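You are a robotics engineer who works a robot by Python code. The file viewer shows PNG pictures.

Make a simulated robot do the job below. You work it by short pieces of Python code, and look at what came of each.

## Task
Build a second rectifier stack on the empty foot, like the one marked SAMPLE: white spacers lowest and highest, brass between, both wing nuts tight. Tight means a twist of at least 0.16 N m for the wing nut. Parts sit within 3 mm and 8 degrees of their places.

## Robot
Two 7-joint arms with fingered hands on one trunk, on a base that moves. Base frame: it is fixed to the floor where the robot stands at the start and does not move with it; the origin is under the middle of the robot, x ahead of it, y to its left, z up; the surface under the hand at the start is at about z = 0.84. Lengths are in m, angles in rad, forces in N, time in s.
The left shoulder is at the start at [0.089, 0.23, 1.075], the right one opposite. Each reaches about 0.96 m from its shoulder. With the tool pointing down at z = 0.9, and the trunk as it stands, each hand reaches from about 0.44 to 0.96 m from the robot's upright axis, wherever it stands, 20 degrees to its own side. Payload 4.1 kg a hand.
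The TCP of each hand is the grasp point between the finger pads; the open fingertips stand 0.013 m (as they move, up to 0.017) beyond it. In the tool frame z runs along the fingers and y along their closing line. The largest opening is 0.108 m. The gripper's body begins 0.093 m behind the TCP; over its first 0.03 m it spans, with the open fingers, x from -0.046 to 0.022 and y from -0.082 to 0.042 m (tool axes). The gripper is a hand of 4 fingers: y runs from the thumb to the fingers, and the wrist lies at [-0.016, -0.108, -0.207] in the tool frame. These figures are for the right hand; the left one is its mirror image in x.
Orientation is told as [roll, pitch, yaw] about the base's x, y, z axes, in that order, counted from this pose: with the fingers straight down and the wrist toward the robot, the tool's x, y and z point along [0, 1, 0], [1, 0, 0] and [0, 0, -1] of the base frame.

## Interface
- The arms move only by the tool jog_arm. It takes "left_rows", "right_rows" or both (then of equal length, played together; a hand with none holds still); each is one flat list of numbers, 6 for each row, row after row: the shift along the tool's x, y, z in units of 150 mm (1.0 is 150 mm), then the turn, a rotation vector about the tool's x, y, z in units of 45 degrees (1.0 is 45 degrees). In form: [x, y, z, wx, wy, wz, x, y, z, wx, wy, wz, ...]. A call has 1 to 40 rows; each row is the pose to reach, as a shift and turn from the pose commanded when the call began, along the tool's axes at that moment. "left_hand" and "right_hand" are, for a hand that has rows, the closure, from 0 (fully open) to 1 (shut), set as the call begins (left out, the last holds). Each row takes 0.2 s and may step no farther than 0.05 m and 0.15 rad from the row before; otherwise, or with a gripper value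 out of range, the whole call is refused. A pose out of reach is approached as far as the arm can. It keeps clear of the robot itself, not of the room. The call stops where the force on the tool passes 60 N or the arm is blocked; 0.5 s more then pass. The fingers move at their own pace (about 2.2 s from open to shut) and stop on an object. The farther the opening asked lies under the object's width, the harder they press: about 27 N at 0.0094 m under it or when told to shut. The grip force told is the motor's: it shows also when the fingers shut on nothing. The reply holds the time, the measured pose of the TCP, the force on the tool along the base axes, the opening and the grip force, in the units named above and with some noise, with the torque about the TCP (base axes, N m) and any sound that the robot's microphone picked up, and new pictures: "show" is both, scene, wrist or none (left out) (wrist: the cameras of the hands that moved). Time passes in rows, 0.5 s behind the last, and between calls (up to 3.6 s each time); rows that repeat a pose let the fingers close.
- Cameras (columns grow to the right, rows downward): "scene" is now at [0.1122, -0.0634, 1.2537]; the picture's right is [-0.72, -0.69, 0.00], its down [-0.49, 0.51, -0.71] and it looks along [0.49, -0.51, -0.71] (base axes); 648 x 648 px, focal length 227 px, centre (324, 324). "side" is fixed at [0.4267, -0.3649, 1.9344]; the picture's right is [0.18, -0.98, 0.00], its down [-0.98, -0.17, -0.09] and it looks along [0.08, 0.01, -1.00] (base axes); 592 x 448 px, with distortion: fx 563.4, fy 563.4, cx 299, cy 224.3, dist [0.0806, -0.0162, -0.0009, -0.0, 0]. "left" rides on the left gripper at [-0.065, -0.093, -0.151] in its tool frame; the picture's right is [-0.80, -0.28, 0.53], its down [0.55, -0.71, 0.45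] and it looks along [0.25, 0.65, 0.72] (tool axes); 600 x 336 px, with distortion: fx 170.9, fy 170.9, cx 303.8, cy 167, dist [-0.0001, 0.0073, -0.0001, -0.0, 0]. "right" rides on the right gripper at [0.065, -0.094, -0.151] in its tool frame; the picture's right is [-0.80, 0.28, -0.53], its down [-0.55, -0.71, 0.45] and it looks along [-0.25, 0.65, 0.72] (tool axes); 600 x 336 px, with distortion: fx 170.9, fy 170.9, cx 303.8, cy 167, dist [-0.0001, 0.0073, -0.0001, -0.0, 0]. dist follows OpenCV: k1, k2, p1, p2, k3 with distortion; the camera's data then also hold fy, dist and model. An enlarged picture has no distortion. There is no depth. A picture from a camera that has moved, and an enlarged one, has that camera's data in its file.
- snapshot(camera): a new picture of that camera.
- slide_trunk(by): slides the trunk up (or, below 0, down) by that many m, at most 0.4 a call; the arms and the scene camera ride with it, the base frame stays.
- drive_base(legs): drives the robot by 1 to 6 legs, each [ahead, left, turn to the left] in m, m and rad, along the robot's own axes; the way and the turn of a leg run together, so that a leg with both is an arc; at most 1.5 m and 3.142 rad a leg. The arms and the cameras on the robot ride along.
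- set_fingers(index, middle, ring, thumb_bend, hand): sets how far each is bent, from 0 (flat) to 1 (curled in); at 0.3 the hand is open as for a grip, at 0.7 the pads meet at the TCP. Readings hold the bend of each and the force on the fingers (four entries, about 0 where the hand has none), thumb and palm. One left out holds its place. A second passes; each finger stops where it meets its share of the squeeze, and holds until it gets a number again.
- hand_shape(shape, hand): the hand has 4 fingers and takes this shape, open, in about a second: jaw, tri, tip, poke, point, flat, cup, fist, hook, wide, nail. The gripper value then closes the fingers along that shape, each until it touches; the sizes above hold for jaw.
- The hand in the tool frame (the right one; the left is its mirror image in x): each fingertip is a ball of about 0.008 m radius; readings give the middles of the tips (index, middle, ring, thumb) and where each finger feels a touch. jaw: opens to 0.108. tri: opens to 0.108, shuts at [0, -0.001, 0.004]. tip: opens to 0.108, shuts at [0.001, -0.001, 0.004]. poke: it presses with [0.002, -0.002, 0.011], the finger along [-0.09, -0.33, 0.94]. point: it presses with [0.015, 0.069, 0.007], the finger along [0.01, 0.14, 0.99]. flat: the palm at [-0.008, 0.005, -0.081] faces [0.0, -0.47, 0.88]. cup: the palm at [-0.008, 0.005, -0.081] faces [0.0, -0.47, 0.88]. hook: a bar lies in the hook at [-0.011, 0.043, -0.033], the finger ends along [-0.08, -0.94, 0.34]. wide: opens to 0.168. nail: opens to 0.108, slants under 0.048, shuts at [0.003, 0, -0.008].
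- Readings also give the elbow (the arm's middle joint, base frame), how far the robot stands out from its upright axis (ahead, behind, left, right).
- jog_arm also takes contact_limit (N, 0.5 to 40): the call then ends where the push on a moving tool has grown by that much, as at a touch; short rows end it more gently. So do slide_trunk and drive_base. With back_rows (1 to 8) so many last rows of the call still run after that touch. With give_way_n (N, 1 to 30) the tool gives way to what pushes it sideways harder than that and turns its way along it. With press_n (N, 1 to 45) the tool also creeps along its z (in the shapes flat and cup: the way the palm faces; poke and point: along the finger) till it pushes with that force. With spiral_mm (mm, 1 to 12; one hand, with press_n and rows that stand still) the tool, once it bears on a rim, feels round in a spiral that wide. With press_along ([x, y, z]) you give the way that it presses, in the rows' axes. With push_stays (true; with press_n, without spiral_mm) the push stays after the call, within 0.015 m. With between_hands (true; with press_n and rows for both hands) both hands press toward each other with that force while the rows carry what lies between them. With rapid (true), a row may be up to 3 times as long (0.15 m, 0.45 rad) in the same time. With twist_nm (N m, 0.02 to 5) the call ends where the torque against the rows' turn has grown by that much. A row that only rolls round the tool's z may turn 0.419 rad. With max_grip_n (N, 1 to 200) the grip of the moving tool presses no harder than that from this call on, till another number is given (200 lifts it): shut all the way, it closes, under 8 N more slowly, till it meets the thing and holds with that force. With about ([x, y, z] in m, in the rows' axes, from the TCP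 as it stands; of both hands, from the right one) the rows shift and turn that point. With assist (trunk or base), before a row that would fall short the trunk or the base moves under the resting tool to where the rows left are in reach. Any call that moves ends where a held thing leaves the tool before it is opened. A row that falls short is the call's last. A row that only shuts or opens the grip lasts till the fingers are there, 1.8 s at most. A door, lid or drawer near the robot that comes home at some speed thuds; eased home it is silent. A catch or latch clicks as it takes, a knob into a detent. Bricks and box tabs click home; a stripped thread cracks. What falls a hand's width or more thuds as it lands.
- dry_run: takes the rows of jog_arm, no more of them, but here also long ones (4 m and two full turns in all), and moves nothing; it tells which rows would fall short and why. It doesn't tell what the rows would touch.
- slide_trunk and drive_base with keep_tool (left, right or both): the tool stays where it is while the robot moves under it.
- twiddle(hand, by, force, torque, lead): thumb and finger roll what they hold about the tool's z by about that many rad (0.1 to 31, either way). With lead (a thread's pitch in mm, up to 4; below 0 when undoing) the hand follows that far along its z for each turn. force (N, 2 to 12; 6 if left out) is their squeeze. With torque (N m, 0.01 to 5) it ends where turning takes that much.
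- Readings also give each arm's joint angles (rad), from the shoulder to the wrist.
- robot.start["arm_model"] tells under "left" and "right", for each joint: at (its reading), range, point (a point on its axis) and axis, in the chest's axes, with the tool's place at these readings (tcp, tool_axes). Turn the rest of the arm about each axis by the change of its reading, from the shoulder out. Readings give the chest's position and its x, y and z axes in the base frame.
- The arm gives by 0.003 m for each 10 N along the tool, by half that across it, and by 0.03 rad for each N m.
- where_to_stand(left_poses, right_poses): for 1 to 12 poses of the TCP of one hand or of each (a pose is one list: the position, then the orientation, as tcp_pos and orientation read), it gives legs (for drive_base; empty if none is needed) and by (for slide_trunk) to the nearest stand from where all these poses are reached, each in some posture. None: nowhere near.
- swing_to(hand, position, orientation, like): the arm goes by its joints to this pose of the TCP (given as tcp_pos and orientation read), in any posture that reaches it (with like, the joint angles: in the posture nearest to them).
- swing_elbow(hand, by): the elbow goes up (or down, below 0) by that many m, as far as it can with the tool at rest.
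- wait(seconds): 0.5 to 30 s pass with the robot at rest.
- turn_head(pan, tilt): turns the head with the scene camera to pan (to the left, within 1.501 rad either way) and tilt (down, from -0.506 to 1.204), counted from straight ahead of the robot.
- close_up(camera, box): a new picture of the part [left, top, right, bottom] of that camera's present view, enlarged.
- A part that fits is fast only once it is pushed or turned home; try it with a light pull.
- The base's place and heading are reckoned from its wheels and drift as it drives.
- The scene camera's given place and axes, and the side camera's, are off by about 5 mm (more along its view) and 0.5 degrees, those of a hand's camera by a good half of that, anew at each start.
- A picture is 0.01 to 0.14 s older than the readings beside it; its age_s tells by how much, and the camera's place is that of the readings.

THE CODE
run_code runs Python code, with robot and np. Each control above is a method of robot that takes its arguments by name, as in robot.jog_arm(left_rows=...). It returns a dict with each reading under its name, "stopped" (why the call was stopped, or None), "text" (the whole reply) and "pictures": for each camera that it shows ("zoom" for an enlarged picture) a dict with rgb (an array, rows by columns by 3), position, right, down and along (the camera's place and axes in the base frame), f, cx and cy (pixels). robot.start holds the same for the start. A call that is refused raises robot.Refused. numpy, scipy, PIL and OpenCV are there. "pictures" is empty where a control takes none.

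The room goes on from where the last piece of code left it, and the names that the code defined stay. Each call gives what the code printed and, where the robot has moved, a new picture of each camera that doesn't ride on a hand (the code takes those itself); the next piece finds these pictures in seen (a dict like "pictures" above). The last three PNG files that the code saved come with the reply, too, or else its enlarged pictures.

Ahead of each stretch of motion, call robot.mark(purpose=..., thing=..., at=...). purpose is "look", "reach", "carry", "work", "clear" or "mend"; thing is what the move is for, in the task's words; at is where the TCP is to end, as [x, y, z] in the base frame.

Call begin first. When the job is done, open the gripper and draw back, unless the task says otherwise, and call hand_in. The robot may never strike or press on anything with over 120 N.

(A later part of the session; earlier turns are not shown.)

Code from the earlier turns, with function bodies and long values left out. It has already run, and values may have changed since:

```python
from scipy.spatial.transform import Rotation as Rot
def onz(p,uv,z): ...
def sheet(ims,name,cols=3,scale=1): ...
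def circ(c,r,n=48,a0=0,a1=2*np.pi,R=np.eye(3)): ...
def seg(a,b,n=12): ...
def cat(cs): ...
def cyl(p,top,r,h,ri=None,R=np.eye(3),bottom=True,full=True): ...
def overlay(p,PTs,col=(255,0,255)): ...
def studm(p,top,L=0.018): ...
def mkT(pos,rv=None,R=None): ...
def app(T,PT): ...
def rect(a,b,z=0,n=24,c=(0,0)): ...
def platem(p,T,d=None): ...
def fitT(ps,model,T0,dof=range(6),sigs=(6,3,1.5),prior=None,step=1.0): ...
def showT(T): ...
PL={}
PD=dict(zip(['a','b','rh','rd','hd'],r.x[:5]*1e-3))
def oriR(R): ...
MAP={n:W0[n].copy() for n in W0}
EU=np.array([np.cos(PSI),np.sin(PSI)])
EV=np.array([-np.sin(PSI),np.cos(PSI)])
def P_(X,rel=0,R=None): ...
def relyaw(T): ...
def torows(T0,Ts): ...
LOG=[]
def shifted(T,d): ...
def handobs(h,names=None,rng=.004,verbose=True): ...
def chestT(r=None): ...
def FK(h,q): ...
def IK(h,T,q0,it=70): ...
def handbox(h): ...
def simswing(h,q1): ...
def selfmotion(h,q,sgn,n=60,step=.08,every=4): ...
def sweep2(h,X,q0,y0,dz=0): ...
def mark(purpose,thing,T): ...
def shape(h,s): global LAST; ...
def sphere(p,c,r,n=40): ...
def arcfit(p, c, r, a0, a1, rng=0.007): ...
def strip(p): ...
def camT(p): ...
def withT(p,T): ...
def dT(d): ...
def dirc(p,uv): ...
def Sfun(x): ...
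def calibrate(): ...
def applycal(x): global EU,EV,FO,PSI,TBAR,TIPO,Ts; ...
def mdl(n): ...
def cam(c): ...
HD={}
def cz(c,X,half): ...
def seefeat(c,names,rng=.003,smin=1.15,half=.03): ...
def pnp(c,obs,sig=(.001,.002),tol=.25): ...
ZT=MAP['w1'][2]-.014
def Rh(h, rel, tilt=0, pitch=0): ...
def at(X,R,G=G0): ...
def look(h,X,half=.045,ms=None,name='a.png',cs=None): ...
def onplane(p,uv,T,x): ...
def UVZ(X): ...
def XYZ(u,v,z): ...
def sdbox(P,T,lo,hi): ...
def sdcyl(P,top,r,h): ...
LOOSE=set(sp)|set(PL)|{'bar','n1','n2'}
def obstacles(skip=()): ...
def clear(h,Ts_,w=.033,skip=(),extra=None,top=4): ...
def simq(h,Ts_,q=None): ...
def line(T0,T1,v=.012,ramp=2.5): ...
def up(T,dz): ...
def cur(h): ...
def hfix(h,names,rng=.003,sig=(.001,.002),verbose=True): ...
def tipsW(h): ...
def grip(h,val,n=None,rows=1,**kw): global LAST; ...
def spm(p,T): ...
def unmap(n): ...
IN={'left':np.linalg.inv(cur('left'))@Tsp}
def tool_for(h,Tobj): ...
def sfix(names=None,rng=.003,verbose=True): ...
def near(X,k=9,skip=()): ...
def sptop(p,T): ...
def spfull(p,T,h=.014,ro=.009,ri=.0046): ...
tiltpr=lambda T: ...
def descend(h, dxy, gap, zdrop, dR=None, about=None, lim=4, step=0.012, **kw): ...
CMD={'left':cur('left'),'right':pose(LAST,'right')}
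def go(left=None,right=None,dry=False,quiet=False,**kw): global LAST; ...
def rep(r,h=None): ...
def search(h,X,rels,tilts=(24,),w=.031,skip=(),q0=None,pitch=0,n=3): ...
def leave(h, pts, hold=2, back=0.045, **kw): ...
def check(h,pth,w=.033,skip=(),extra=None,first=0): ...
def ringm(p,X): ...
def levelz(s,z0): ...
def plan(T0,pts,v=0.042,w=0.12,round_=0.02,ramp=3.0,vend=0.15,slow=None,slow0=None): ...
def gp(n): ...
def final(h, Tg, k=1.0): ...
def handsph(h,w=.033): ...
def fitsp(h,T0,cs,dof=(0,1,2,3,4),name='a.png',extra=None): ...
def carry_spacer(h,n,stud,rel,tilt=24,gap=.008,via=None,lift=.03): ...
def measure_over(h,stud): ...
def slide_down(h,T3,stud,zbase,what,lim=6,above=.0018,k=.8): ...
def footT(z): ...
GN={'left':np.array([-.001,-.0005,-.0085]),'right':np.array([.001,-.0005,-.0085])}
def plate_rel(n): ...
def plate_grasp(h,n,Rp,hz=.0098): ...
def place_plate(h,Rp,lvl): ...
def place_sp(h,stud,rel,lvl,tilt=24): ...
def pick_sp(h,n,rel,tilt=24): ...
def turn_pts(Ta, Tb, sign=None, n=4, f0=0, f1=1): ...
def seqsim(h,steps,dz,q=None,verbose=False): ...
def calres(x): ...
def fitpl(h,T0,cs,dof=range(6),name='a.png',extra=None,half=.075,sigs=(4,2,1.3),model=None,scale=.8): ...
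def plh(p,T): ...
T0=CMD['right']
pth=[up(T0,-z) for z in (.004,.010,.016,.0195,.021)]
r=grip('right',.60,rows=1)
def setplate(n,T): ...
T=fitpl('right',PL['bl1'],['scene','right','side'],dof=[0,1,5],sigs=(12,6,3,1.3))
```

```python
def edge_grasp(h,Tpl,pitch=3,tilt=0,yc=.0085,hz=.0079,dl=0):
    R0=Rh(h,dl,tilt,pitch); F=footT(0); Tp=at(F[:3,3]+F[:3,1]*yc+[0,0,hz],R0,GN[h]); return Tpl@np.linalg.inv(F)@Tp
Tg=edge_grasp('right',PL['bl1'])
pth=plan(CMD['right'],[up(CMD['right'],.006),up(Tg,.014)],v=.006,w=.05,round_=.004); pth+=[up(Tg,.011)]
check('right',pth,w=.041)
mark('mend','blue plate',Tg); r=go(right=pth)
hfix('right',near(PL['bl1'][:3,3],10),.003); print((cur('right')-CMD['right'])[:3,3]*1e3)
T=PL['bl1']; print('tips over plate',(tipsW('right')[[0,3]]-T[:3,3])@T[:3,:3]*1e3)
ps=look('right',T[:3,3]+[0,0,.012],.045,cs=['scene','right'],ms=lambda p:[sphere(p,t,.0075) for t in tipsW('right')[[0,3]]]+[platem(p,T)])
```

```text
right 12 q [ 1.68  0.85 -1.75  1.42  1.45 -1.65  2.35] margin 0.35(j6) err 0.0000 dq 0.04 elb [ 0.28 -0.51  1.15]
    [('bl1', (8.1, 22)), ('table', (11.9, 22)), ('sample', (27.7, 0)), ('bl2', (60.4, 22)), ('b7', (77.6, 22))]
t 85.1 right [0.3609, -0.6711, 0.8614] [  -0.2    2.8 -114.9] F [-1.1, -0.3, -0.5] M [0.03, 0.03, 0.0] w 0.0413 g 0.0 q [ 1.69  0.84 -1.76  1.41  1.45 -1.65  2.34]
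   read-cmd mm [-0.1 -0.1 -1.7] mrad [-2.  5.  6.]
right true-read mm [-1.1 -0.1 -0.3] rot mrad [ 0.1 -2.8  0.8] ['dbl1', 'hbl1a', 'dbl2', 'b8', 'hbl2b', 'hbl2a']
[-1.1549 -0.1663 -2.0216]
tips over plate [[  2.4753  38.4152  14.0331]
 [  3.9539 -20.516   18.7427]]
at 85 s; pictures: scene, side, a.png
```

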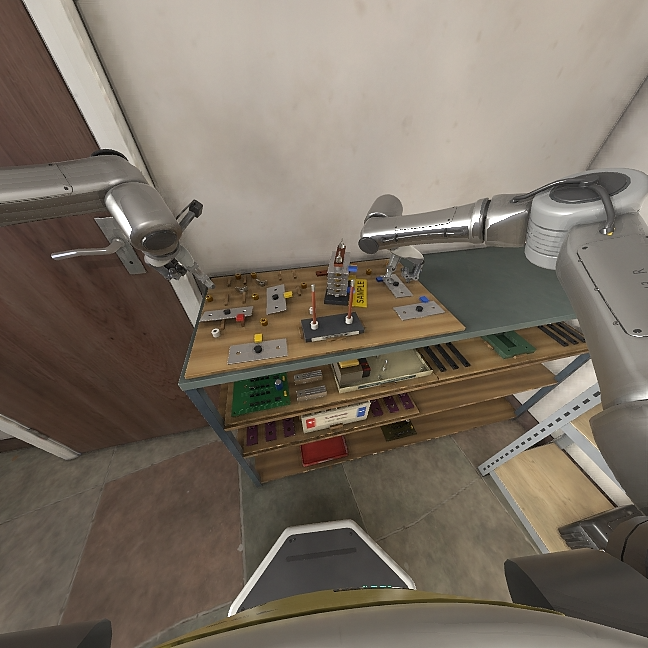

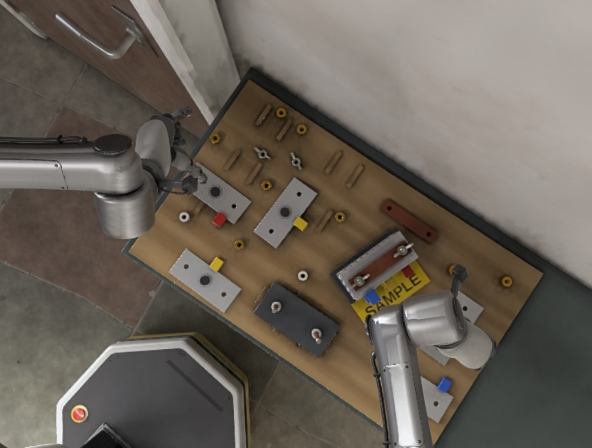

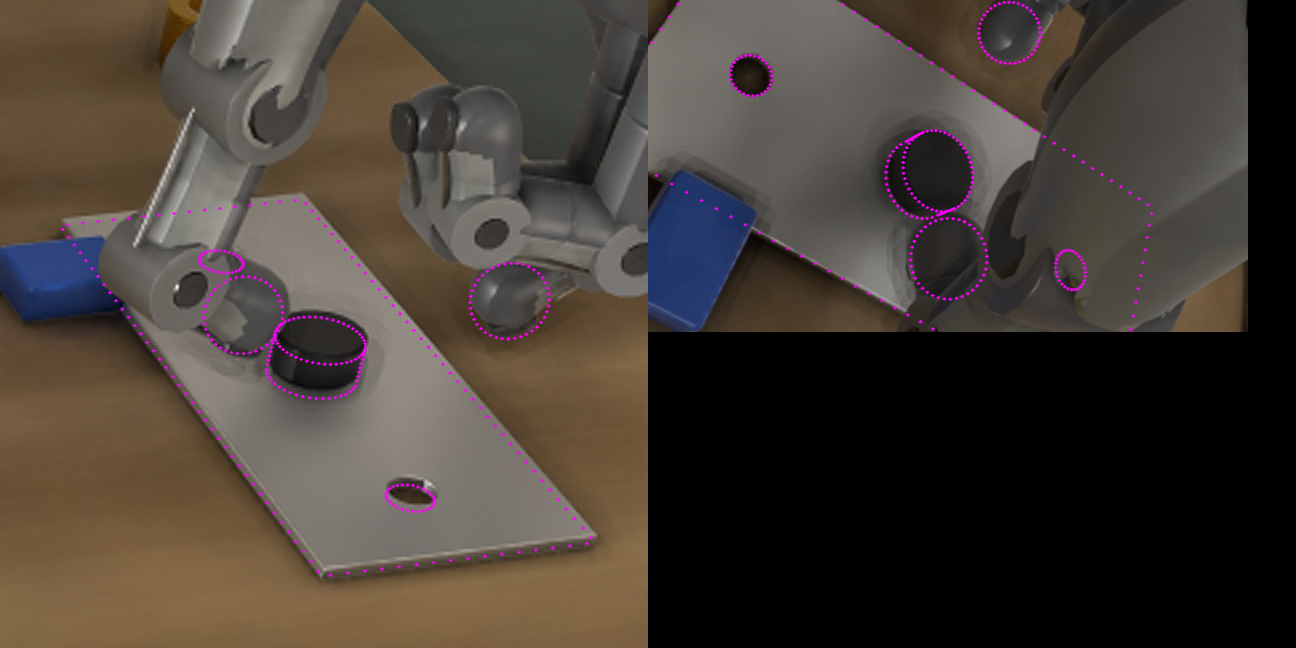

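```python
sfix([n for n in MAP if n[0] in 'wbsd' and n!='dbl1']); hfix('right',near(PL['bl1'][:3,3],12,['dbl1','hbl1a','hbl1b']),.003)
T=fitpl('right',PL['bl1'],['scene','right','side'],dof=[0,1,5],sigs=(3,1.3),name='b.png',scale=.5); setplate('bl1',T)
CMD['right']=shifted(CMD['right'],[0,0,-.0016])
tp=(tipsW('right')[[0,3]]-T[:3,3])@T[:3,:3]; print(tp*1e3)
dx=-(tp[1,0]-.0012); dy=.0087-tp[:,1].mean(); dz=-(tp[0,2]+.003-.0086)
T1=shifted(CMD['right'],T[:3,0]*dx+T[:3,1]*dy); pth=[up(T1,z) for z in (-.002,dz+.002,dz,dz-.001,dz-.002)]
r=go(right=pth,contact_limit=3); print(r['right_finger forces'],r.get('right_touch'))
r=grip('right',1,12,rows=2,press_n=5); print(r.get('right_touch')); CMD['right']=shifted(CMD['right'],(np.array(r['right_tcp_pos'])-LOG[-2]['right_tcp_pos'])*[0,0,1]-[0,0,.001])
hfix('right',near(PL['bl1'][:3,3],12,['dbl1','hbl1a','hbl1b']),.003)
T=fitpl('right',PL['bl1'],['scene','right','side'],name='b.png',scale=.5); print('tips over plate',(tipsW('right')[[0,3]]-T[:3,3])@T[:3,:3]*1e3)
ps=look('right',T[:3,3]+T[:3,1]*.012+[0,0,.008],.035,cs=['scene','right'])
```

```text
scene [ 0.   1.2  0.9 -0.   0.1  0.1] 16
right true-read mm [-1.  -0.2 -0.4] rot mrad [-1.3 -1.5  0.6] ['b7', 'dbl2', 'b8', 'hbl2b', 'hbl2a']
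plate [  0.3655  -0.6637   0.8527   0.       0.     154.7703] 1.38 vs guess [ 0. -0.  0.]
[[  2.3519  38.4893  13.9296]
 [  3.7827 -20.4409  18.6672]]
t 86.9 right [0.3638, -0.6715, 0.8537] [  -0.2    2.8 -114.9] F [0.5, -1.0, -0.5] M [0.0, 0.02, 0.04] w 0.0433 g 0.1 q [ 1.68  0.83 -1.76  1.4   1.44 -1.64  2.34]
  STOPPED stopped in row 5 (right hand): the force on the tool changed by as much as was asked; the commanded pose now lies on the row's line, as far along as the tool got
   read-cmd mm [0.3 0.3 0. ] mrad [-2.  5.  6.]
[0.1, 0.0, 0.0, 0.0, 0.1, 0.0] None
t 89.0 right [0.364, -0.6716, 0.8534] [   0.     2.7 -115.3] F [-2.1, -0.8, 6.0] M [-0.1, 0.06, 0.05] w 0.0305 g 12.3 q [ 1.67  0.83 -1.75  1.39  1.44 -1.64  2.34]
  tips [0.0011, 0.0232, -0.0088] [0.0004, -0.0237, -0.0093] [12.7, 0.0, 0.0, 0.0, 10.3, 0.1]
[[-0.0026, 0.0197, -0.001], None, None, [0.0003, -0.0163, -0.0065]]
right true-read mm [-1.  -0.3 -1.4] rot mrad [ 1.1 -0.7  0.8] ['b7', 'dbl2', 'b8', 'hbl2a']
plate [  0.3659  -0.6638   0.852    0.2715   0.0217 154.5696] 1.39 vs guess [ 0.3 -0.1 -0.7]
tips over plate [[ -2.008   32.1563   7.522 ]
 [ -1.213  -14.6556  10.4137]]
at 89 s; pictures: scene, side, b.png, a.png
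```

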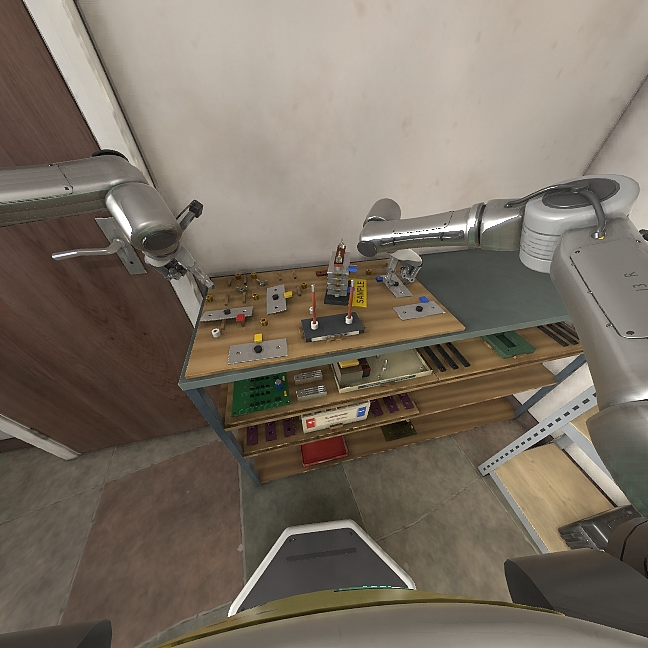

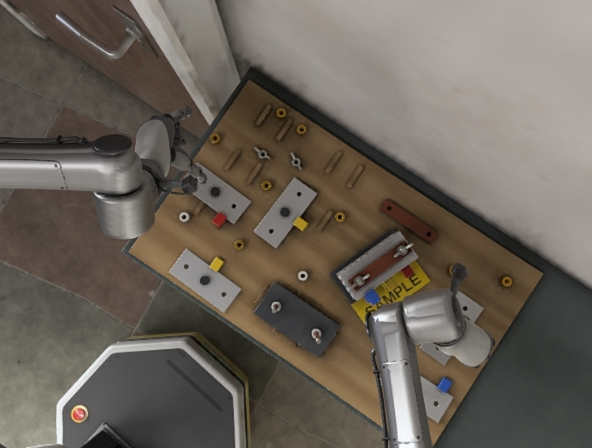

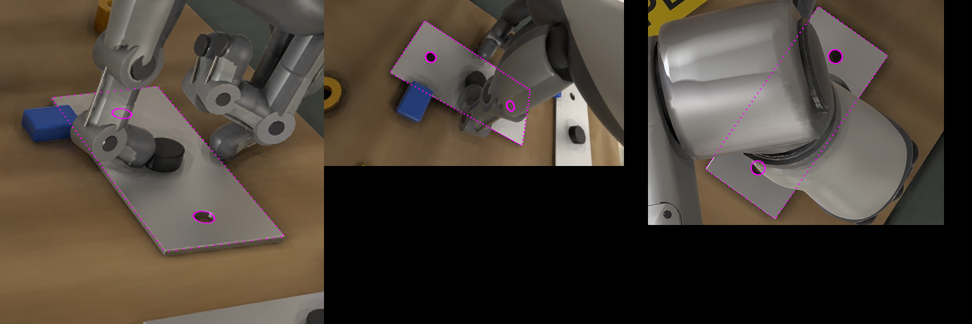

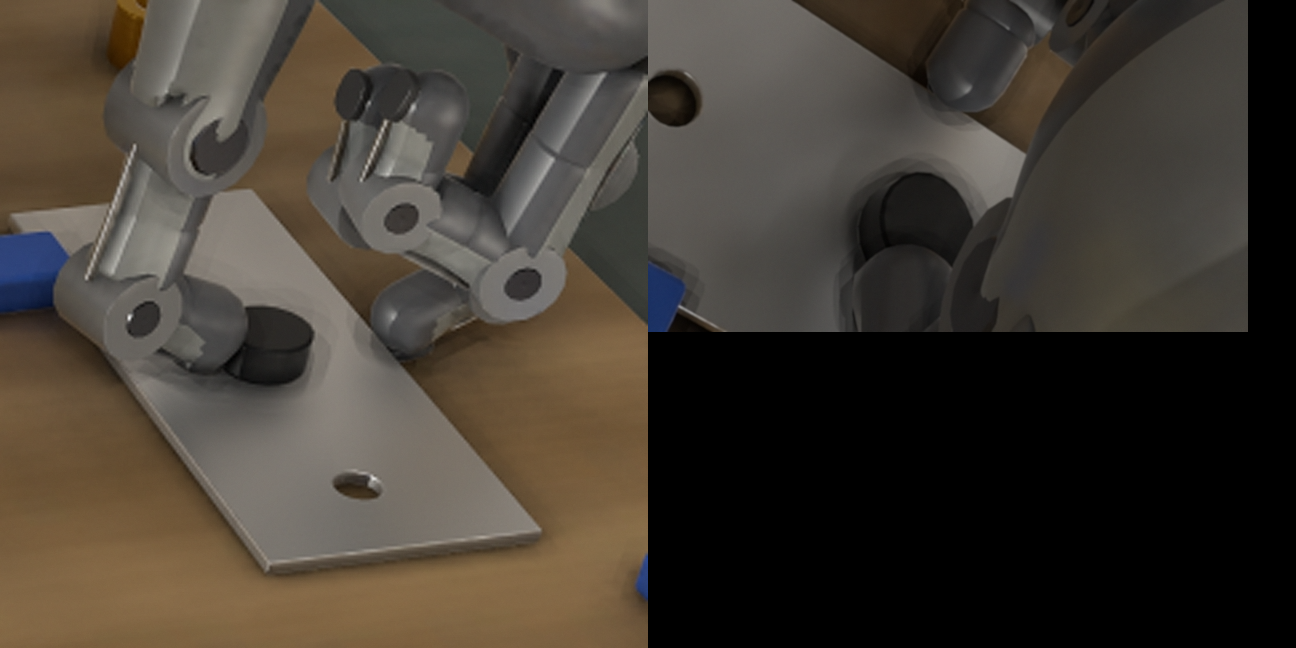

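```python
IN['right']=np.linalg.inv(cur('right'))@T
T0=CMD['right']; pth=[up(T0,z) for z in (.003,.008,.015,.02)]
mark('carry','blue plate',pth[-1]); r=go(right=pth); print(r['right_fingertips'],r['right_finger forces'],r.get('right_touch'))
hfix('right',near(PL['bl1'][:3,3],12,['dbl1','hbl1a','hbl1b']),.003); print((cur('right')-CMD['right'])[:3,3]*1e3)
T=fitpl('right',cur('right')@IN['right'],['scene','right','side'],sigs=(10,5,2,1.3)); print('tips over plate',(tipsW('right')[[0,3]]-T[:3,3])@T[:3,:3]*1e3)
```

```text
t 90.3 right [0.3629, -0.6723, 0.8712] [  -0.1    3.1 -115.5] F [-0.3, 0.0, -0.4] M [-0.04, -0.01, 0.01] w 0.0289 g 12.0 q [ 1.69  0.84 -1.74  1.4   1.46 -1.67  2.33]
   read-cmd mm [-0.6 -0.5 -1.2] mrad [ 2.  1. -4.]
[[0.0013, 0.0234, -0.0071], [-0.0087, -0.0027, -0.064], [-0.028, -0.0043, -0.071], [0.0004, -0.0237, -0.0093]] [10.2, 0.0, 0.0, 0.0, 9.9, 0.0] [[-0.0032, 0.0198, 0.0002], None, None, [0.0002, -0.0167, -0.0068]]
right true-read mm [-0.1  1.2 -1.6] rot mrad [-0.7 -2.8 -0.8] ['b7', 'dbl2', 'b8', 'hbl2b', 'hbl2a']
[-0.6724  0.6503 -2.8041]
plate [  0.3658  -0.6632   0.8682   2.4758  -2.6851 153.8866] 1.35 vs guess [ 0.1 -0.1 -1.5]
tips over plate [[ -2.1259  32.5159   5.8393]
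 [ -0.3902 -14.1203  12.63  ]]
at 90 s; pictures: scene, side, a.png
```

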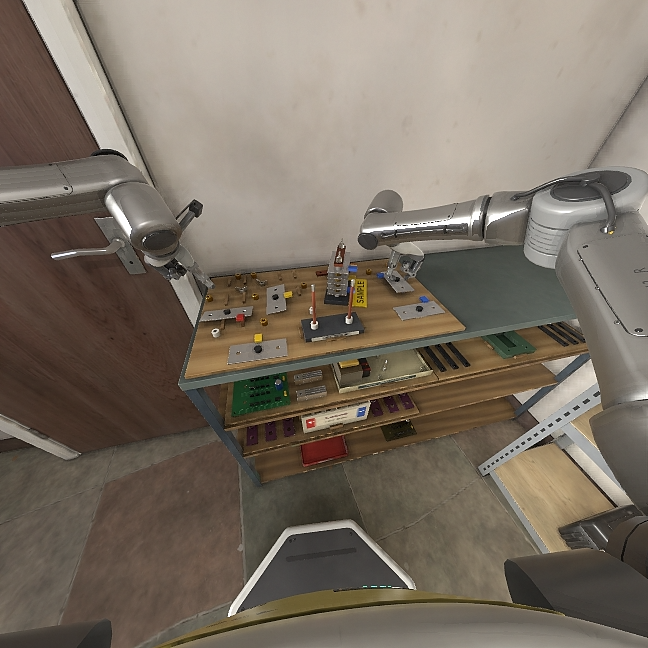

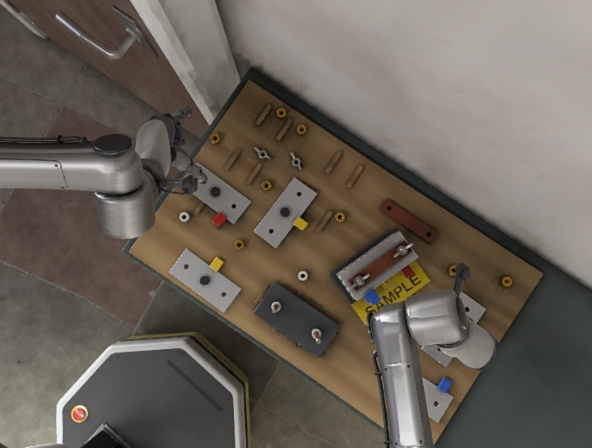

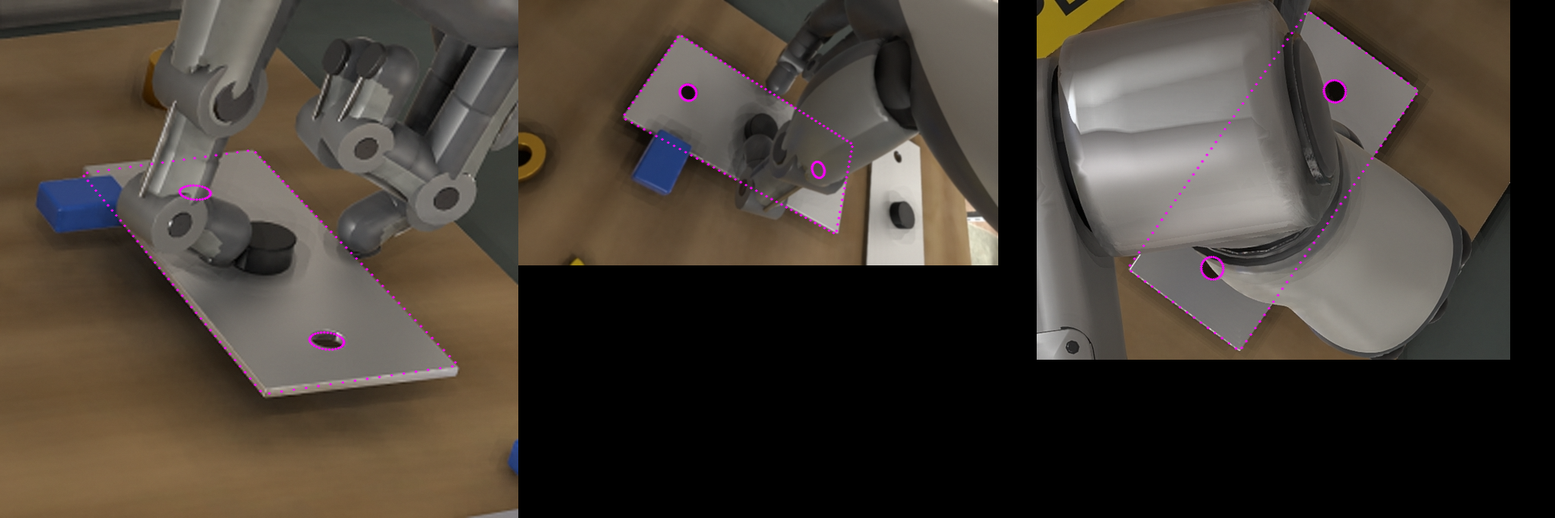

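```python
def plh(p,T):
    cs=[rect(PD['a'],PD['b'],0,40),circ([-.045,0,0],PD['rh'],32),circ([.045,0,0],PD['rh'],32)]
    v=T[:3,:3].T@(p['position']-T[:3,3]); n=v/np.linalg.norm(v)
    if abs(n[0])>.25 and abs(v[0])>.07: s=np.sign(v[0]); cs.append(seg([s*.066,-.028,-.003],[s*.066,.028,-.003],17))
    if abs(n[1])>.25: s=np.sign(v[1]); cs.append(seg([-.066,s*.028,-.003],[.066,s*.028,-.003],40))
    return app(T,cat(cs))
sfix([n for n in MAP if n[0] in 'wbsd' and n!='dbl1'])
Ta=fitpl('right',T,['scene','right','side'],sigs=(3,2,1.3),name='b.png'); Ia=np.linalg.inv(cur('right'))@Ta
Xc=Ta[:3,3]+Ta[:3,1]*.01+[0,0,.006]; A1=[cz('scene',Xc,.032),cz('right',Xc,.03)]; keepHD=dict(HD)
r=robot.wait(seconds=2); LAST=r; rep(r,'right'); print(r['right_fingertips'],r['right_finger forces'],r.get('right_touch'),r.get('right_mean force'))
hfix('right',near(PL['bl1'][:3,3],12,['dbl1','hbl1a','hbl1b']),.003)
Tb=fitpl('right',Ta,['scene','right','side'],sigs=(3,2,1.3),name='b.png'); Ib=np.linalg.inv(cur('right'))@Tb; D=np.linalg.inv(Ia)@Ib; print('creep',showT(D)*[1e3,1e3,1e3,1,1,1])
sheet(A1+[cz('scene',Xc,.032),cz('right',Xc,.03)],'a.png',2)
```

```text
scene [ 0.1 -0.1  0.2 -0.1 -0.1 -0.1] 16
plate [  0.3656  -0.6632   0.8691   0.9226  -2.3891 154.0694] 1.3 vs guess [-0.1 -0.   0.9]
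t 92.3 right [0.3628, -0.6722, 0.871] [  -0.1    3.1 -115.5] F [0.1, 0.4, -0.2] M [-0.03, 0.0, 0.0] w 0.0289 g 11.8 q [ 1.69  0.84 -1.74  1.4   1.46 -1.67  2.33]
[[0.0013, 0.0234, -0.0071], [-0.0087, -0.0027, -0.064], [-0.028, -0.0043, -0.071], [0.0001, -0.0225, -0.0091]] [10.4, 0.1, 0.1, 0.1, 10.0, 0.0] [[-0.0039, 0.0199, 0.0], None, None, [-0.0003, -0.017, -0.0073]] [-0.08, 0.06, -0.57]
right true-read mm [-0.   1.2 -1.2] rot mrad [-0.5 -2.7 -0.8] ['b7', 'dbl2', 'b8', 'hbl2b', 'hbl2a']
plate [  0.3657  -0.6631   0.8693   0.9051  -2.5019 153.891 ] 1.27 vs guess [0.1 0.1 0.2]
creep [-0.1309 -0.0414  0.007  -0.0371 -0.1144 -0.1781]
at 92 s; pictures: scene, side, b.png, a.png
```

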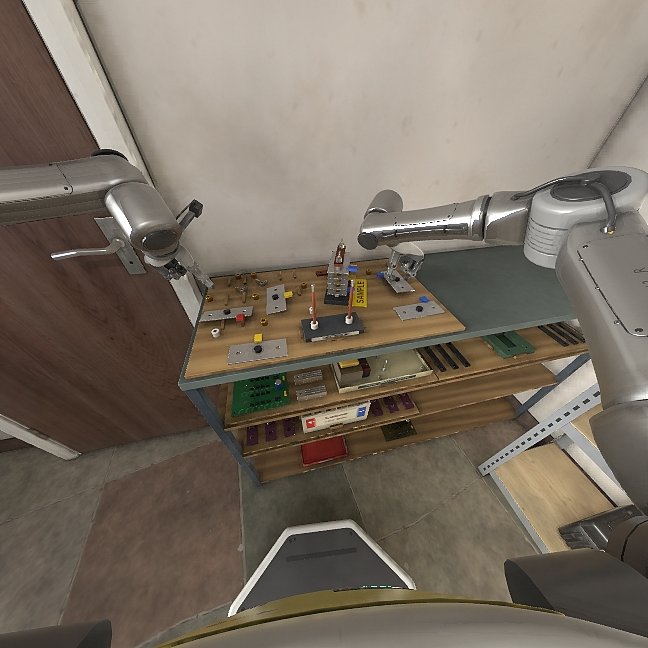

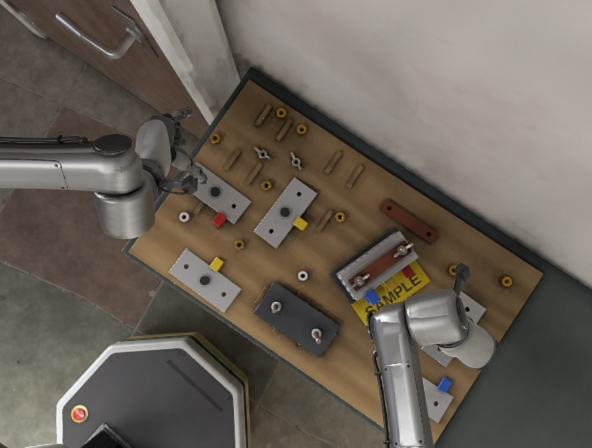

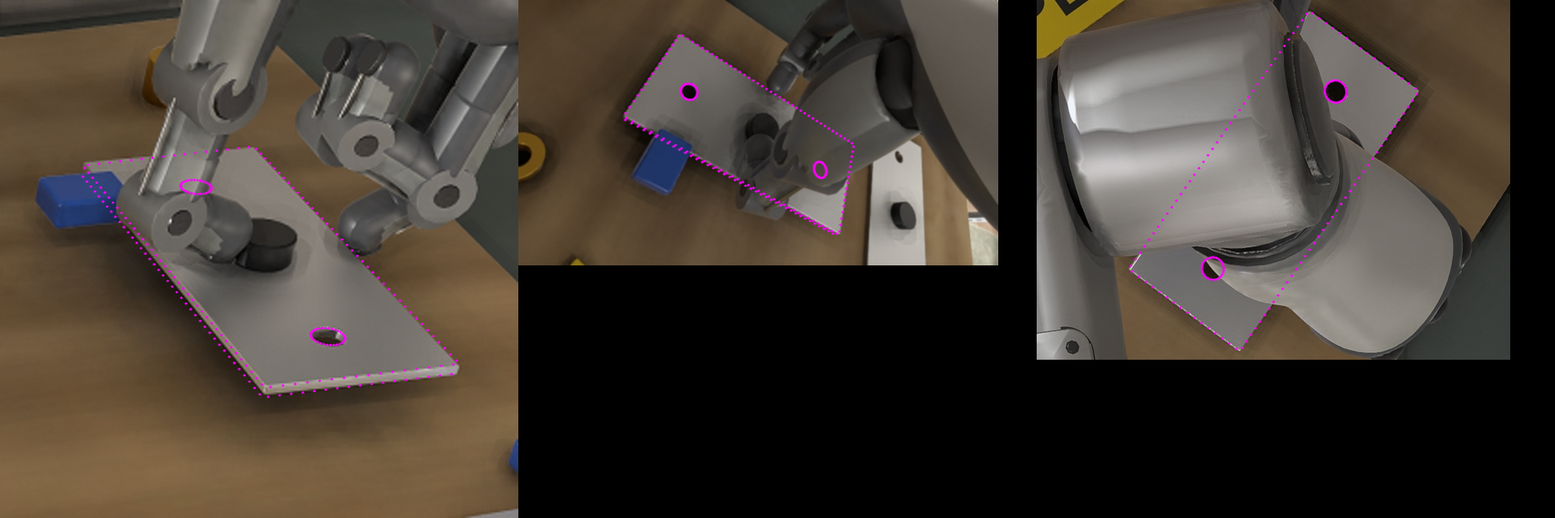

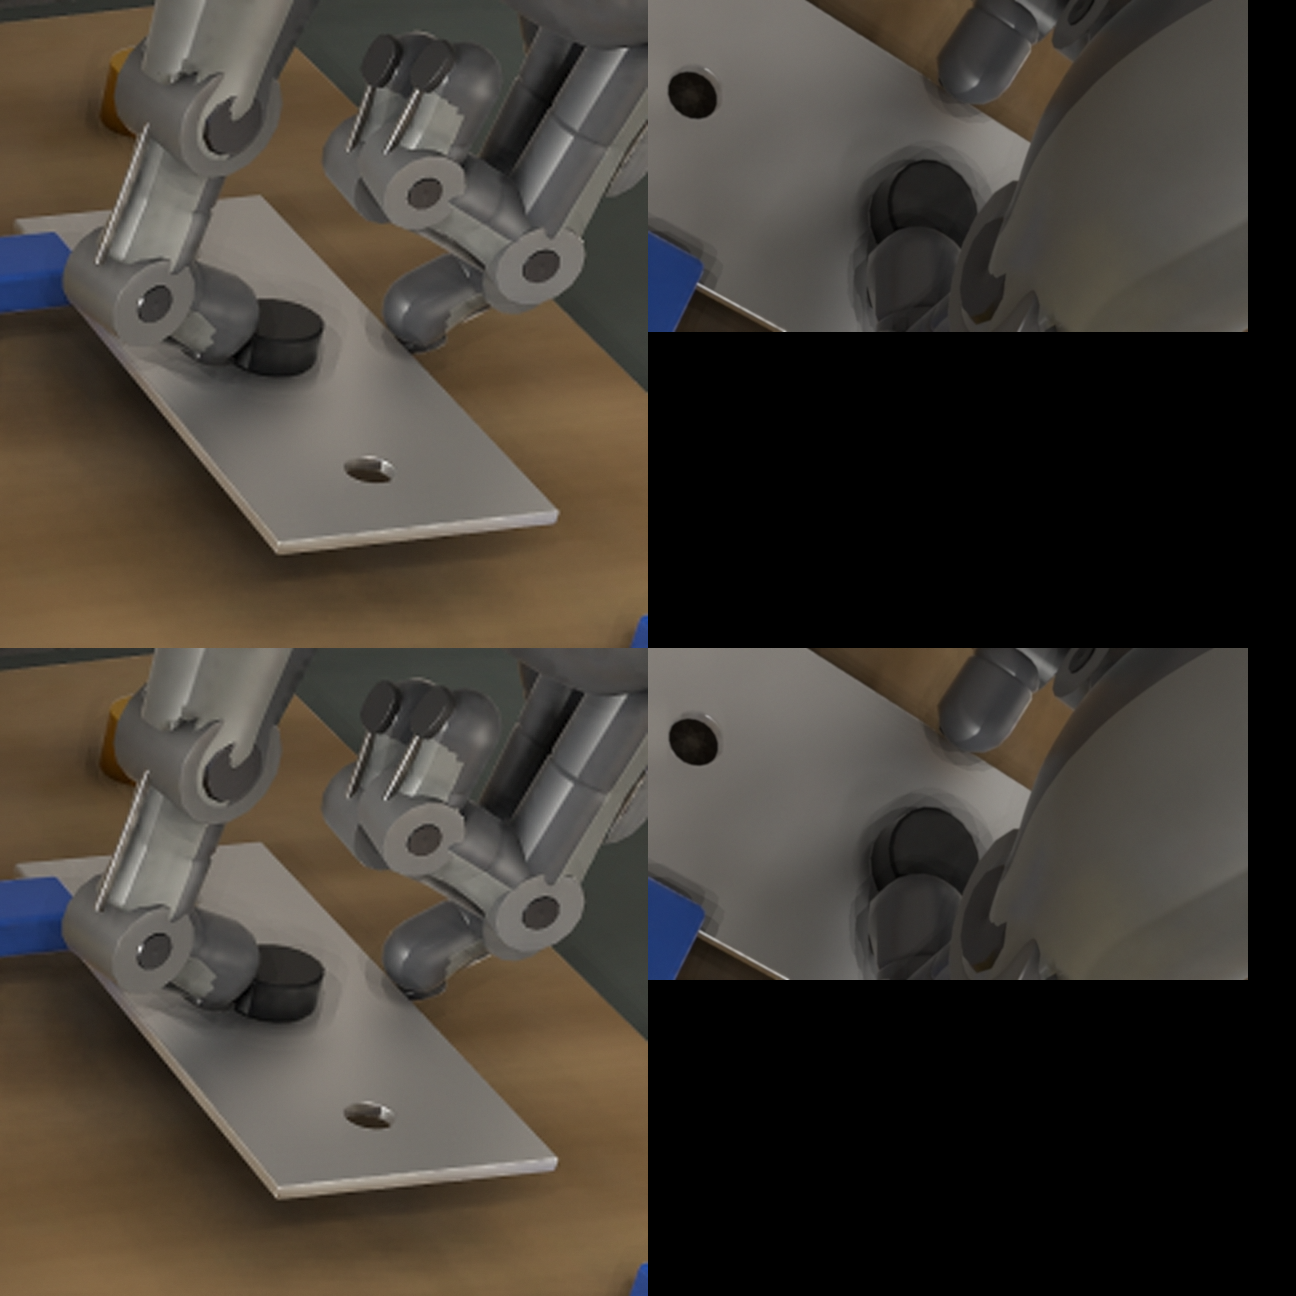

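```python
def plh(p,T):
    cs=[rect(PD['a'],PD['b'],0,40),circ([-.045,0,0],PD['rh'],32),circ([.045,0,0],PD['rh'],32)]
    v=T[:3,:3].T@(p['position']-T[:3,3]); n=v/np.linalg.norm(v)
    if abs(n[0])>.25 and abs(v[0])>.07: s=np.sign(v[0]); cs.append(seg([s*.066,-.028,-.0026],[s*.066,.028,-.0026],17))
    if abs(n[1])>.25: s=np.sign(v[1]); cs.append(seg([-.066,s*.028,-.0026],[.066,s*.028,-.0026],40))
    return app(T,cat(cs))
IN['right']=Ib; unmap('bl1'); CMD['right']=shifted(CMD['right'],[0,0,-.0015])
def platesph(h,tabx):
    L=[[x,y,-.0015,.002] for x in np.linspace(-.065,.065,14) for y in(-.027,0,.027)]+[[tabx+a,-.046,.001,.004] for a in(-.006,.006)]
    L=np.array(L); L[:,:3]=L[:,:3]@IN[h][:3,:3].T+IN[h][:3,3]; return L
def plate_over(z,pitch=0,roll=0): 
    F=footT(z); return mkT(F[:3,3],R=F[:3,:3]@Rot.from_euler('xyz',[roll,pitch,0],degrees=True).as_matrix())
ZS=MAP['sL'][2]
Th=tool_for('right',plate_over(ZS+.003+.010,pitch=-2.4)); T0=CMD['right']; print(relyaw(Th),np.degrees(oriR(Th[:3,:3])))
Ta=up(T0,.03); Tb_=mkT(XYZ(.47,-.42,1.01),R=Th[:3,:3])
pth=plan(T0,[Ta]+turn_pts(Ta,Tb_,1,6)+[shifted(up(Th,.035),np.r_[-.08*EV,0]),up(Th,.03),Th],v=.034,w=.1,round_=.025,slow=(.018,.008))
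check('right',pth,w=.03,extra=platesph('right',-.04),first=3)
low=[up(Th,-z) for z in np.linspace(0,.118,12)]; print(simq('right',pth+low)[1],[clear('right',[T],.03,top=1) for T in low[6:]])
```

```text
0.7137739530827503 [  0.0729   4.1146 -22.9171]
right 29 q [ 1.95  1.04 -1.54  2.21  1.4  -1.25  1.52] margin 0.30(j4) err 0.0000 dq 0.11 elb [ 0.21 -0.53  1.25]
    [('sL', (7.6, 50)), ('sR', (11.4, 50)), ('bl2', (57.2, 0)), ('table', (57.5, 0)), ('sample', (60.5, 50))]
q [ 1.75  0.97 -1.66  2.28  1.07 -1.2   1.69] margin 0.24(j4) err 0.0000 dq 0.11 elb [ 0.25 -0.54  1.18] [[('sR', (7.0, 0))], [('sR', (7.0, 0))], [('sR', (7.0, 0))], [('sR', (7.0, 0))], [('sR', (5.0, 0))], [('sR', (-1.3, 0))]]
at 92 s; pictures: none, as the robot has not moved
```

```python
def measure_plate(h,model=None,th=.003):
    sfix(verbose=False); hfix(h,[n for n in near(footT(ZT)[:3,3],14) if n not in('sL','sR')],.003); print('true-cmd',np.round((cur(h)-CMD[h])[:3,3]*1e3,1),LAST[h+'_finger forces'],LAST[h+'_fingertips'][0],LAST[h+'_fingertips'][3])
    T=fitpl(h,cur(h)@IN[h],['scene',h,'side'],sigs=(5,3,1.3),extra=lambda p:[studm(p,MAP['sL']),studm(p,MAP['sR'])],model=model,scale=1); IN[h]=np.linalg.inv(cur(h))@T
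    for s,x in(('sL',-.045),('sR',.045)):
        e=T[:3,3]+T[:3,0]*x-T[:3,2]*th-MAP[s]; print(s,'hole bottom - stud, u v z mm',np.round(UVZ(e)[0]*1e3,1))
    print('rel foot rpy',np.round(np.degrees(Rot.from_matrix(footT(0)[:3,:3].T@T[:3,:3]).as_euler('xyz')),2)); return T
mark('carry','blue plate',Th); r=go(right=pth); T=measure_plate('right')
```

```text
t 95.2 right [0.3117, -0.6189, 0.9586] [ -0.1   3.5 -65.8] F [0.0, 0.0, 0.2] M [0.01, -0.01, 0.0] w 0.0077 g 0.0 q [ 1.8   1.21 -1.66  1.95  1.29 -1.41  1.75]
  STOPPED stopped in row 13 (right hand): the held thing left the tool; the commanded pose is now the measured one
   read-cmd mm [0. 0. 0.] mrad [0. 0. 0.]
hfix: too few ['hbl2b']
true-cmd [ 0.  0. -0.] [0.0, 0.0, 0.0, 0.0, 0.0, 0.1] [0.0024, 0.012, -0.0063] [0.0012, -0.0122, -0.0083]
plate [   0.306    -0.607     0.9589   -0.2555    6.4906 -149.9954] 0.49 vs guess [-1.6  4.4  0.8]
sL hole bottom - stud, u v z mm [ 100.2 -232.5  -27.1]
sR hole bottom - stud, u v z mm [  47.2 -214.5  -37.3]
rel foot rpy [ -0.26   6.49 -36.36]
at 95 s; pictures: scene, side, a.png
```

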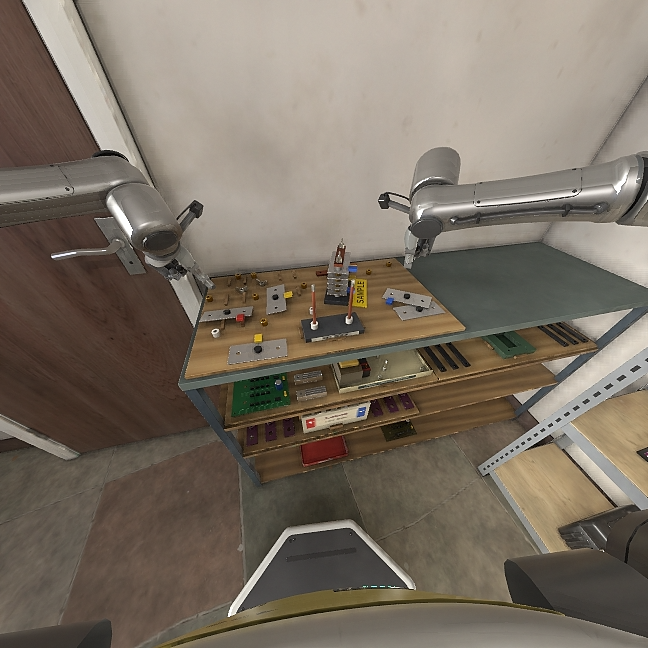

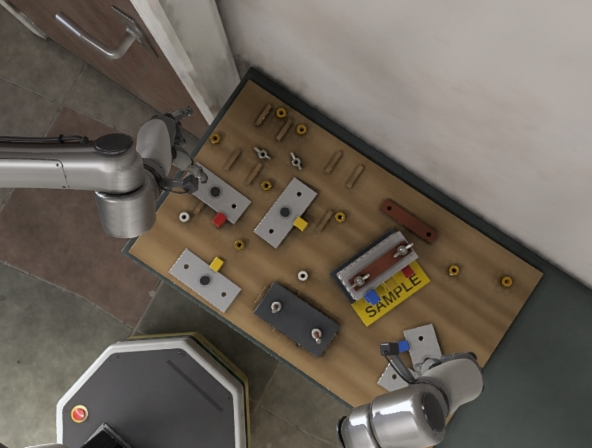

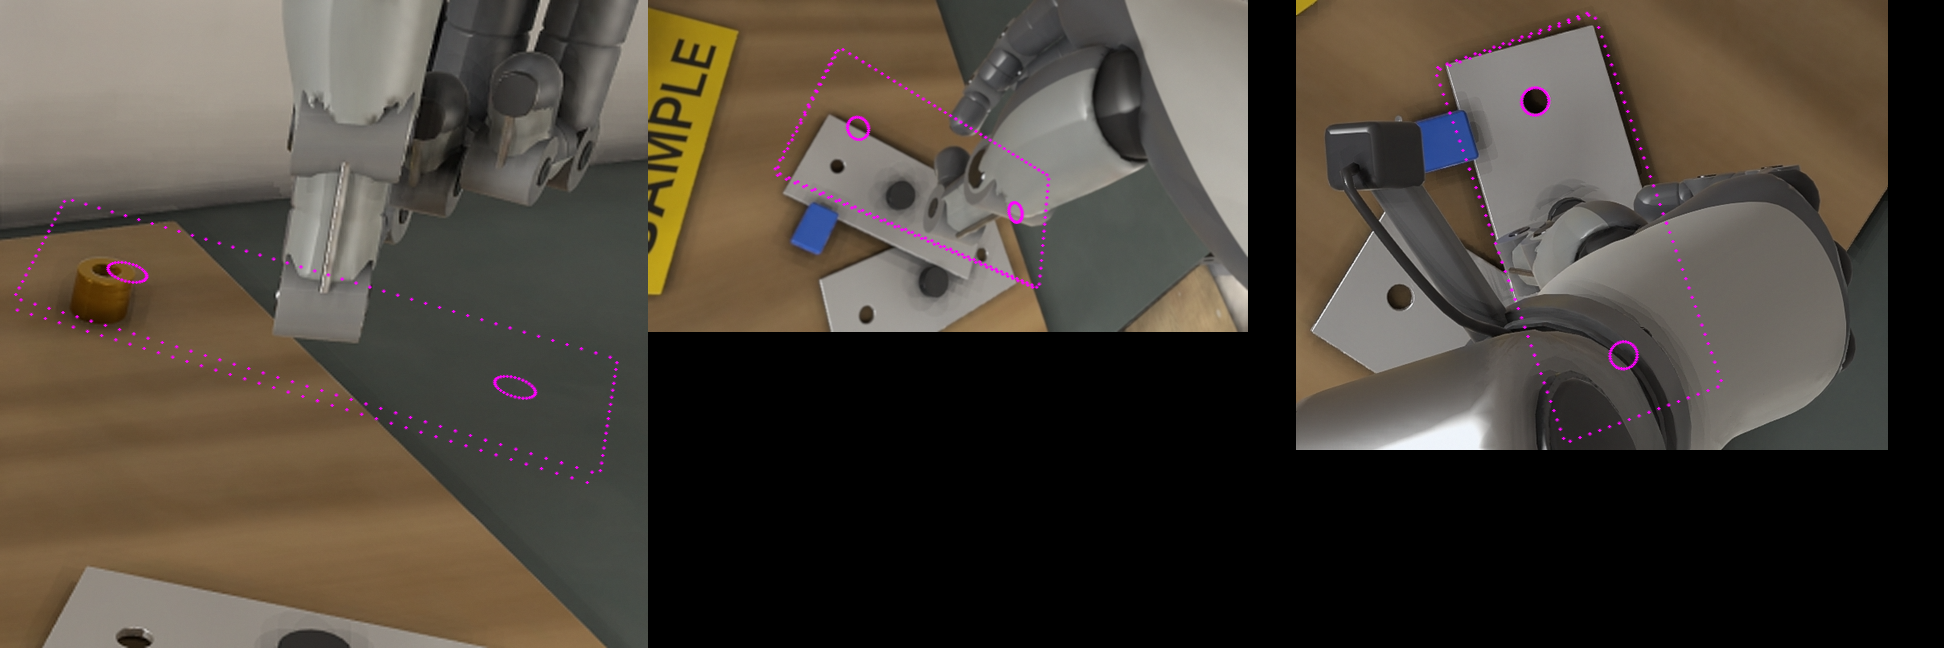

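```python
for k in ('hbl2a','hbl2b','dbl2'): MAP.pop(k,None)
hfix('right',['b7','b8','sS','sR','sL','w3','b5','hy2b','dy2'],.004)
X=onz(cam('scene'),(408,298),ZT+.008); print(X,UVZ(X))
ps=[cz(c,X+np.r_[-.03*EU,0],.11) for c in('scene','right','side')]
sheet(ps,'a.png',3)
print(LAST['text'])
```

```text
right true-read mm [-0.5  0.2 -1.1] rot mrad [-1.  -0.5 -0.5] ['b7', 'b8']
[ 0.2919 -0.6302  0.8579] [[ 0.52   -0.4604  0.8579]]
time: 95.2
left_tcp_pos: [0.6078, -0.1404, 0.9497]
left_orientation: [-0.418, 0.002, 0.464]
left_force: [0.1, 0.6, 0.6]
left_torque: [-0.02, 0.02, -0.01]
left_width: 0.1078
left_finger_force: 0.1
left_shape: tip
left_bend: [0.3, 0.93, 0.95, 0.15]
left_finger forces: [0.0, 0.0, 0.0, 0.0, 0.0, 0.1]
left_fingertips: [[0.0001, 0.0614, 0.0027], [0.0093, -0.0035, -0.0504], [0.0275, -0.0087, -0.0603], [0.0077, -0.0612, 0.0019]]
left_joint angles: [1.663, 1.232, -1.428, 1.759, -2.023, 1.412, -1.066]
left_elbow: [0.4223, 0.2297, 1.1765]
right_tcp_pos: [0.3117, -0.6189, 0.9586]
right_orientation: [-0.001, 0.061, -1.148]
right_force: [0.0, 0.0, 0.2]
right_torque: [0.01, -0.01, 0.0]
right_width: 0.0077
right_finger_force: 0.0
right_shape: nail
right_bend: [0.72, 0.93, 0.96, 0.3]
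right_finger forces: [0.0, 0.0, 0.0, 0.0, 0.0, 0.1]
right_fingertips: [[0.0024, 0.012, -0.0063], [-0.0091, -0.0031, -0.0511], [-0.0264, -0.0082, -0.0602], [0.0012, -0.0122, -0.0083]]
right_joint angles: [1.798, 1.206, -1.66, 1.95, 1.293, -1.414, 1.751]
right_elbow: [-0.0806, -0.6169, 1.2064]
right joints allow a turn about the tool's z of: [2.094, -2.967]
trunk travel left (down, up): [-0.549, 0.391]
robot x, y, heading: [-0.1306, -0.0237, -0.541]
stands out: [0.739, 0.289, 0.58, 0.564]
chest position: [-0.1244, -0.0254, 1.0412]
chest axes: [[0.8582, -0.5132, -0.0054], [0.5132, 0.8582, -0.0006], [0.005, -0.0023, 1.0]]
head pan, tilt: [-0.099, 0.721]
stops so far: 1
stopped in row 13 (right hand): the held thing left the tool; the commanded pose is now the measured one
at 95 s; pictures: a.png
```

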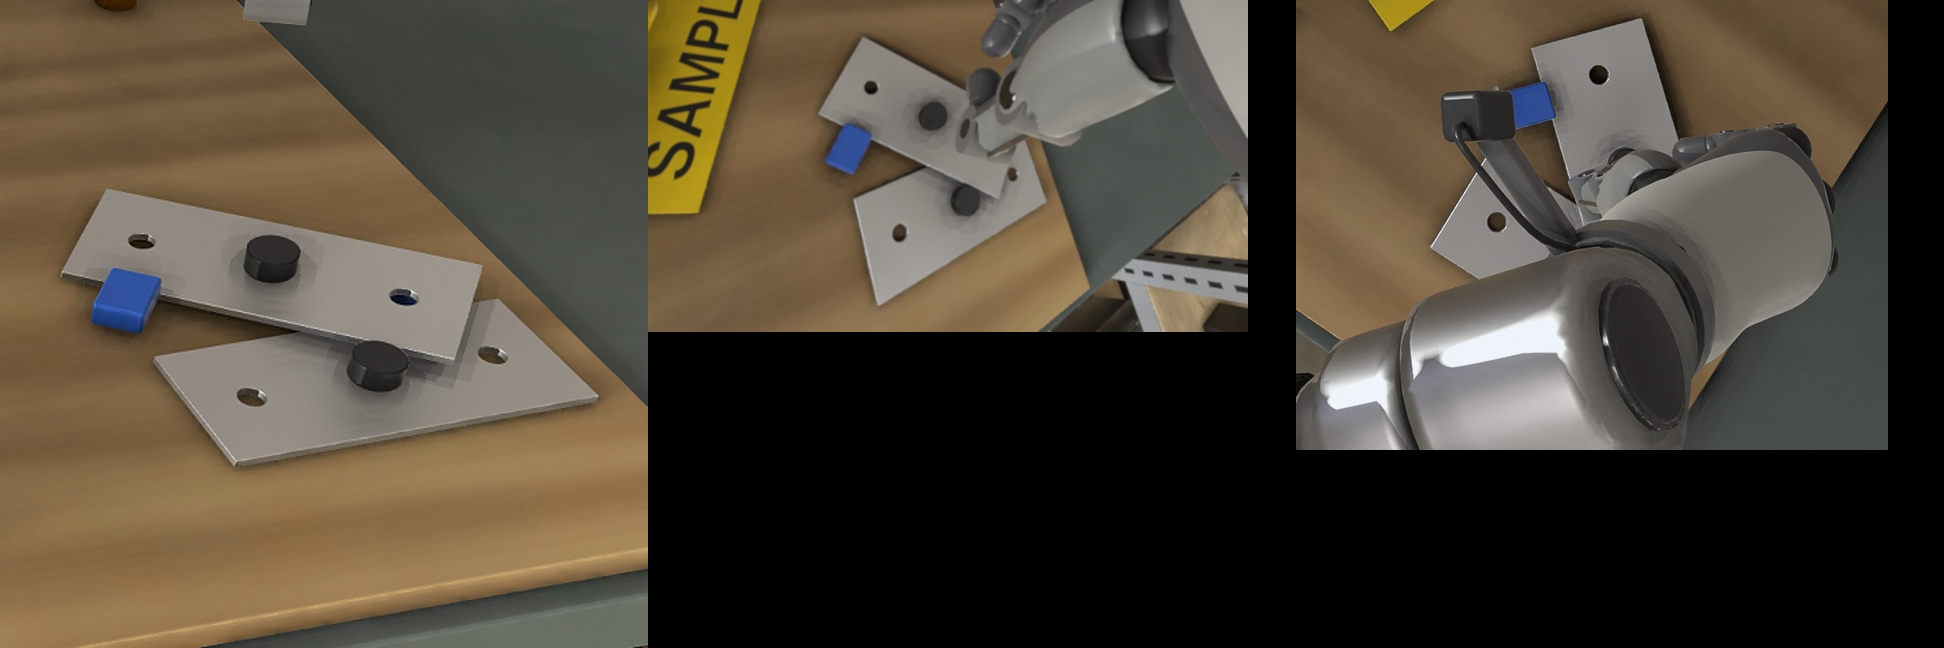

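```python
sfix(verbose=False)
def platefull(p,T): return cat([plh(p,T),cyl(p,T[:3,3]+T[:3,2]*.008,.009,.008,R=T[:3,:3])])
A_=onz(ps[0],(141,241),ZT+.004);B_=onz(ps[0],(404,296),ZT+.011); d=B_-A_
T0=mkT((A_+B_)/2,R=Rot.from_euler('xyz',[0,-np.arcsin(d[2]/np.linalg.norm(d)),np.arctan2(d[1],d[0])]).as_matrix())
T1=fitpl('right',T0,['scene','right','side'],sigs=(8,4,2,1.3),model=platefull,name='a.png')
T2=fitpl('right',PL['bl2'],['scene','right','side'],dof=[0,1,5],sigs=(8,4,2,1.3),model=platefull,name='b.png')
setplate('bl1',T1); setplate('bl2',T2); LOOSE.add('bl1'); print(plate_rel('bl1'),plate_rel('bl2'),UVZ(T1[:3,3]),UVZ(T2[:3,3]))
a=cz('scene',XYZ(.385,.125,ZT),.04); b=cz('scene',XYZ(.385,-.545,ZT),.04); sheet([a,b],'c.png',2)
```

```text
plate [   0.2957   -0.6289    0.8584    3.0289   -3.7889 -154.4827] 1.54 vs guess [-1.2  1.6  1. ]
plate [ 0.2401 -0.6148  0.8525  0.      0.     67.8813] 1.35 vs guess [ 0.1 -0.1  0. ]
40.85179306191793 178.48785067133514 [[ 0.523  -0.4576  0.8584]] [[ 0.4663 -0.467   0.8525]]
at 95 s; pictures: a.png, b.png, c.png
```

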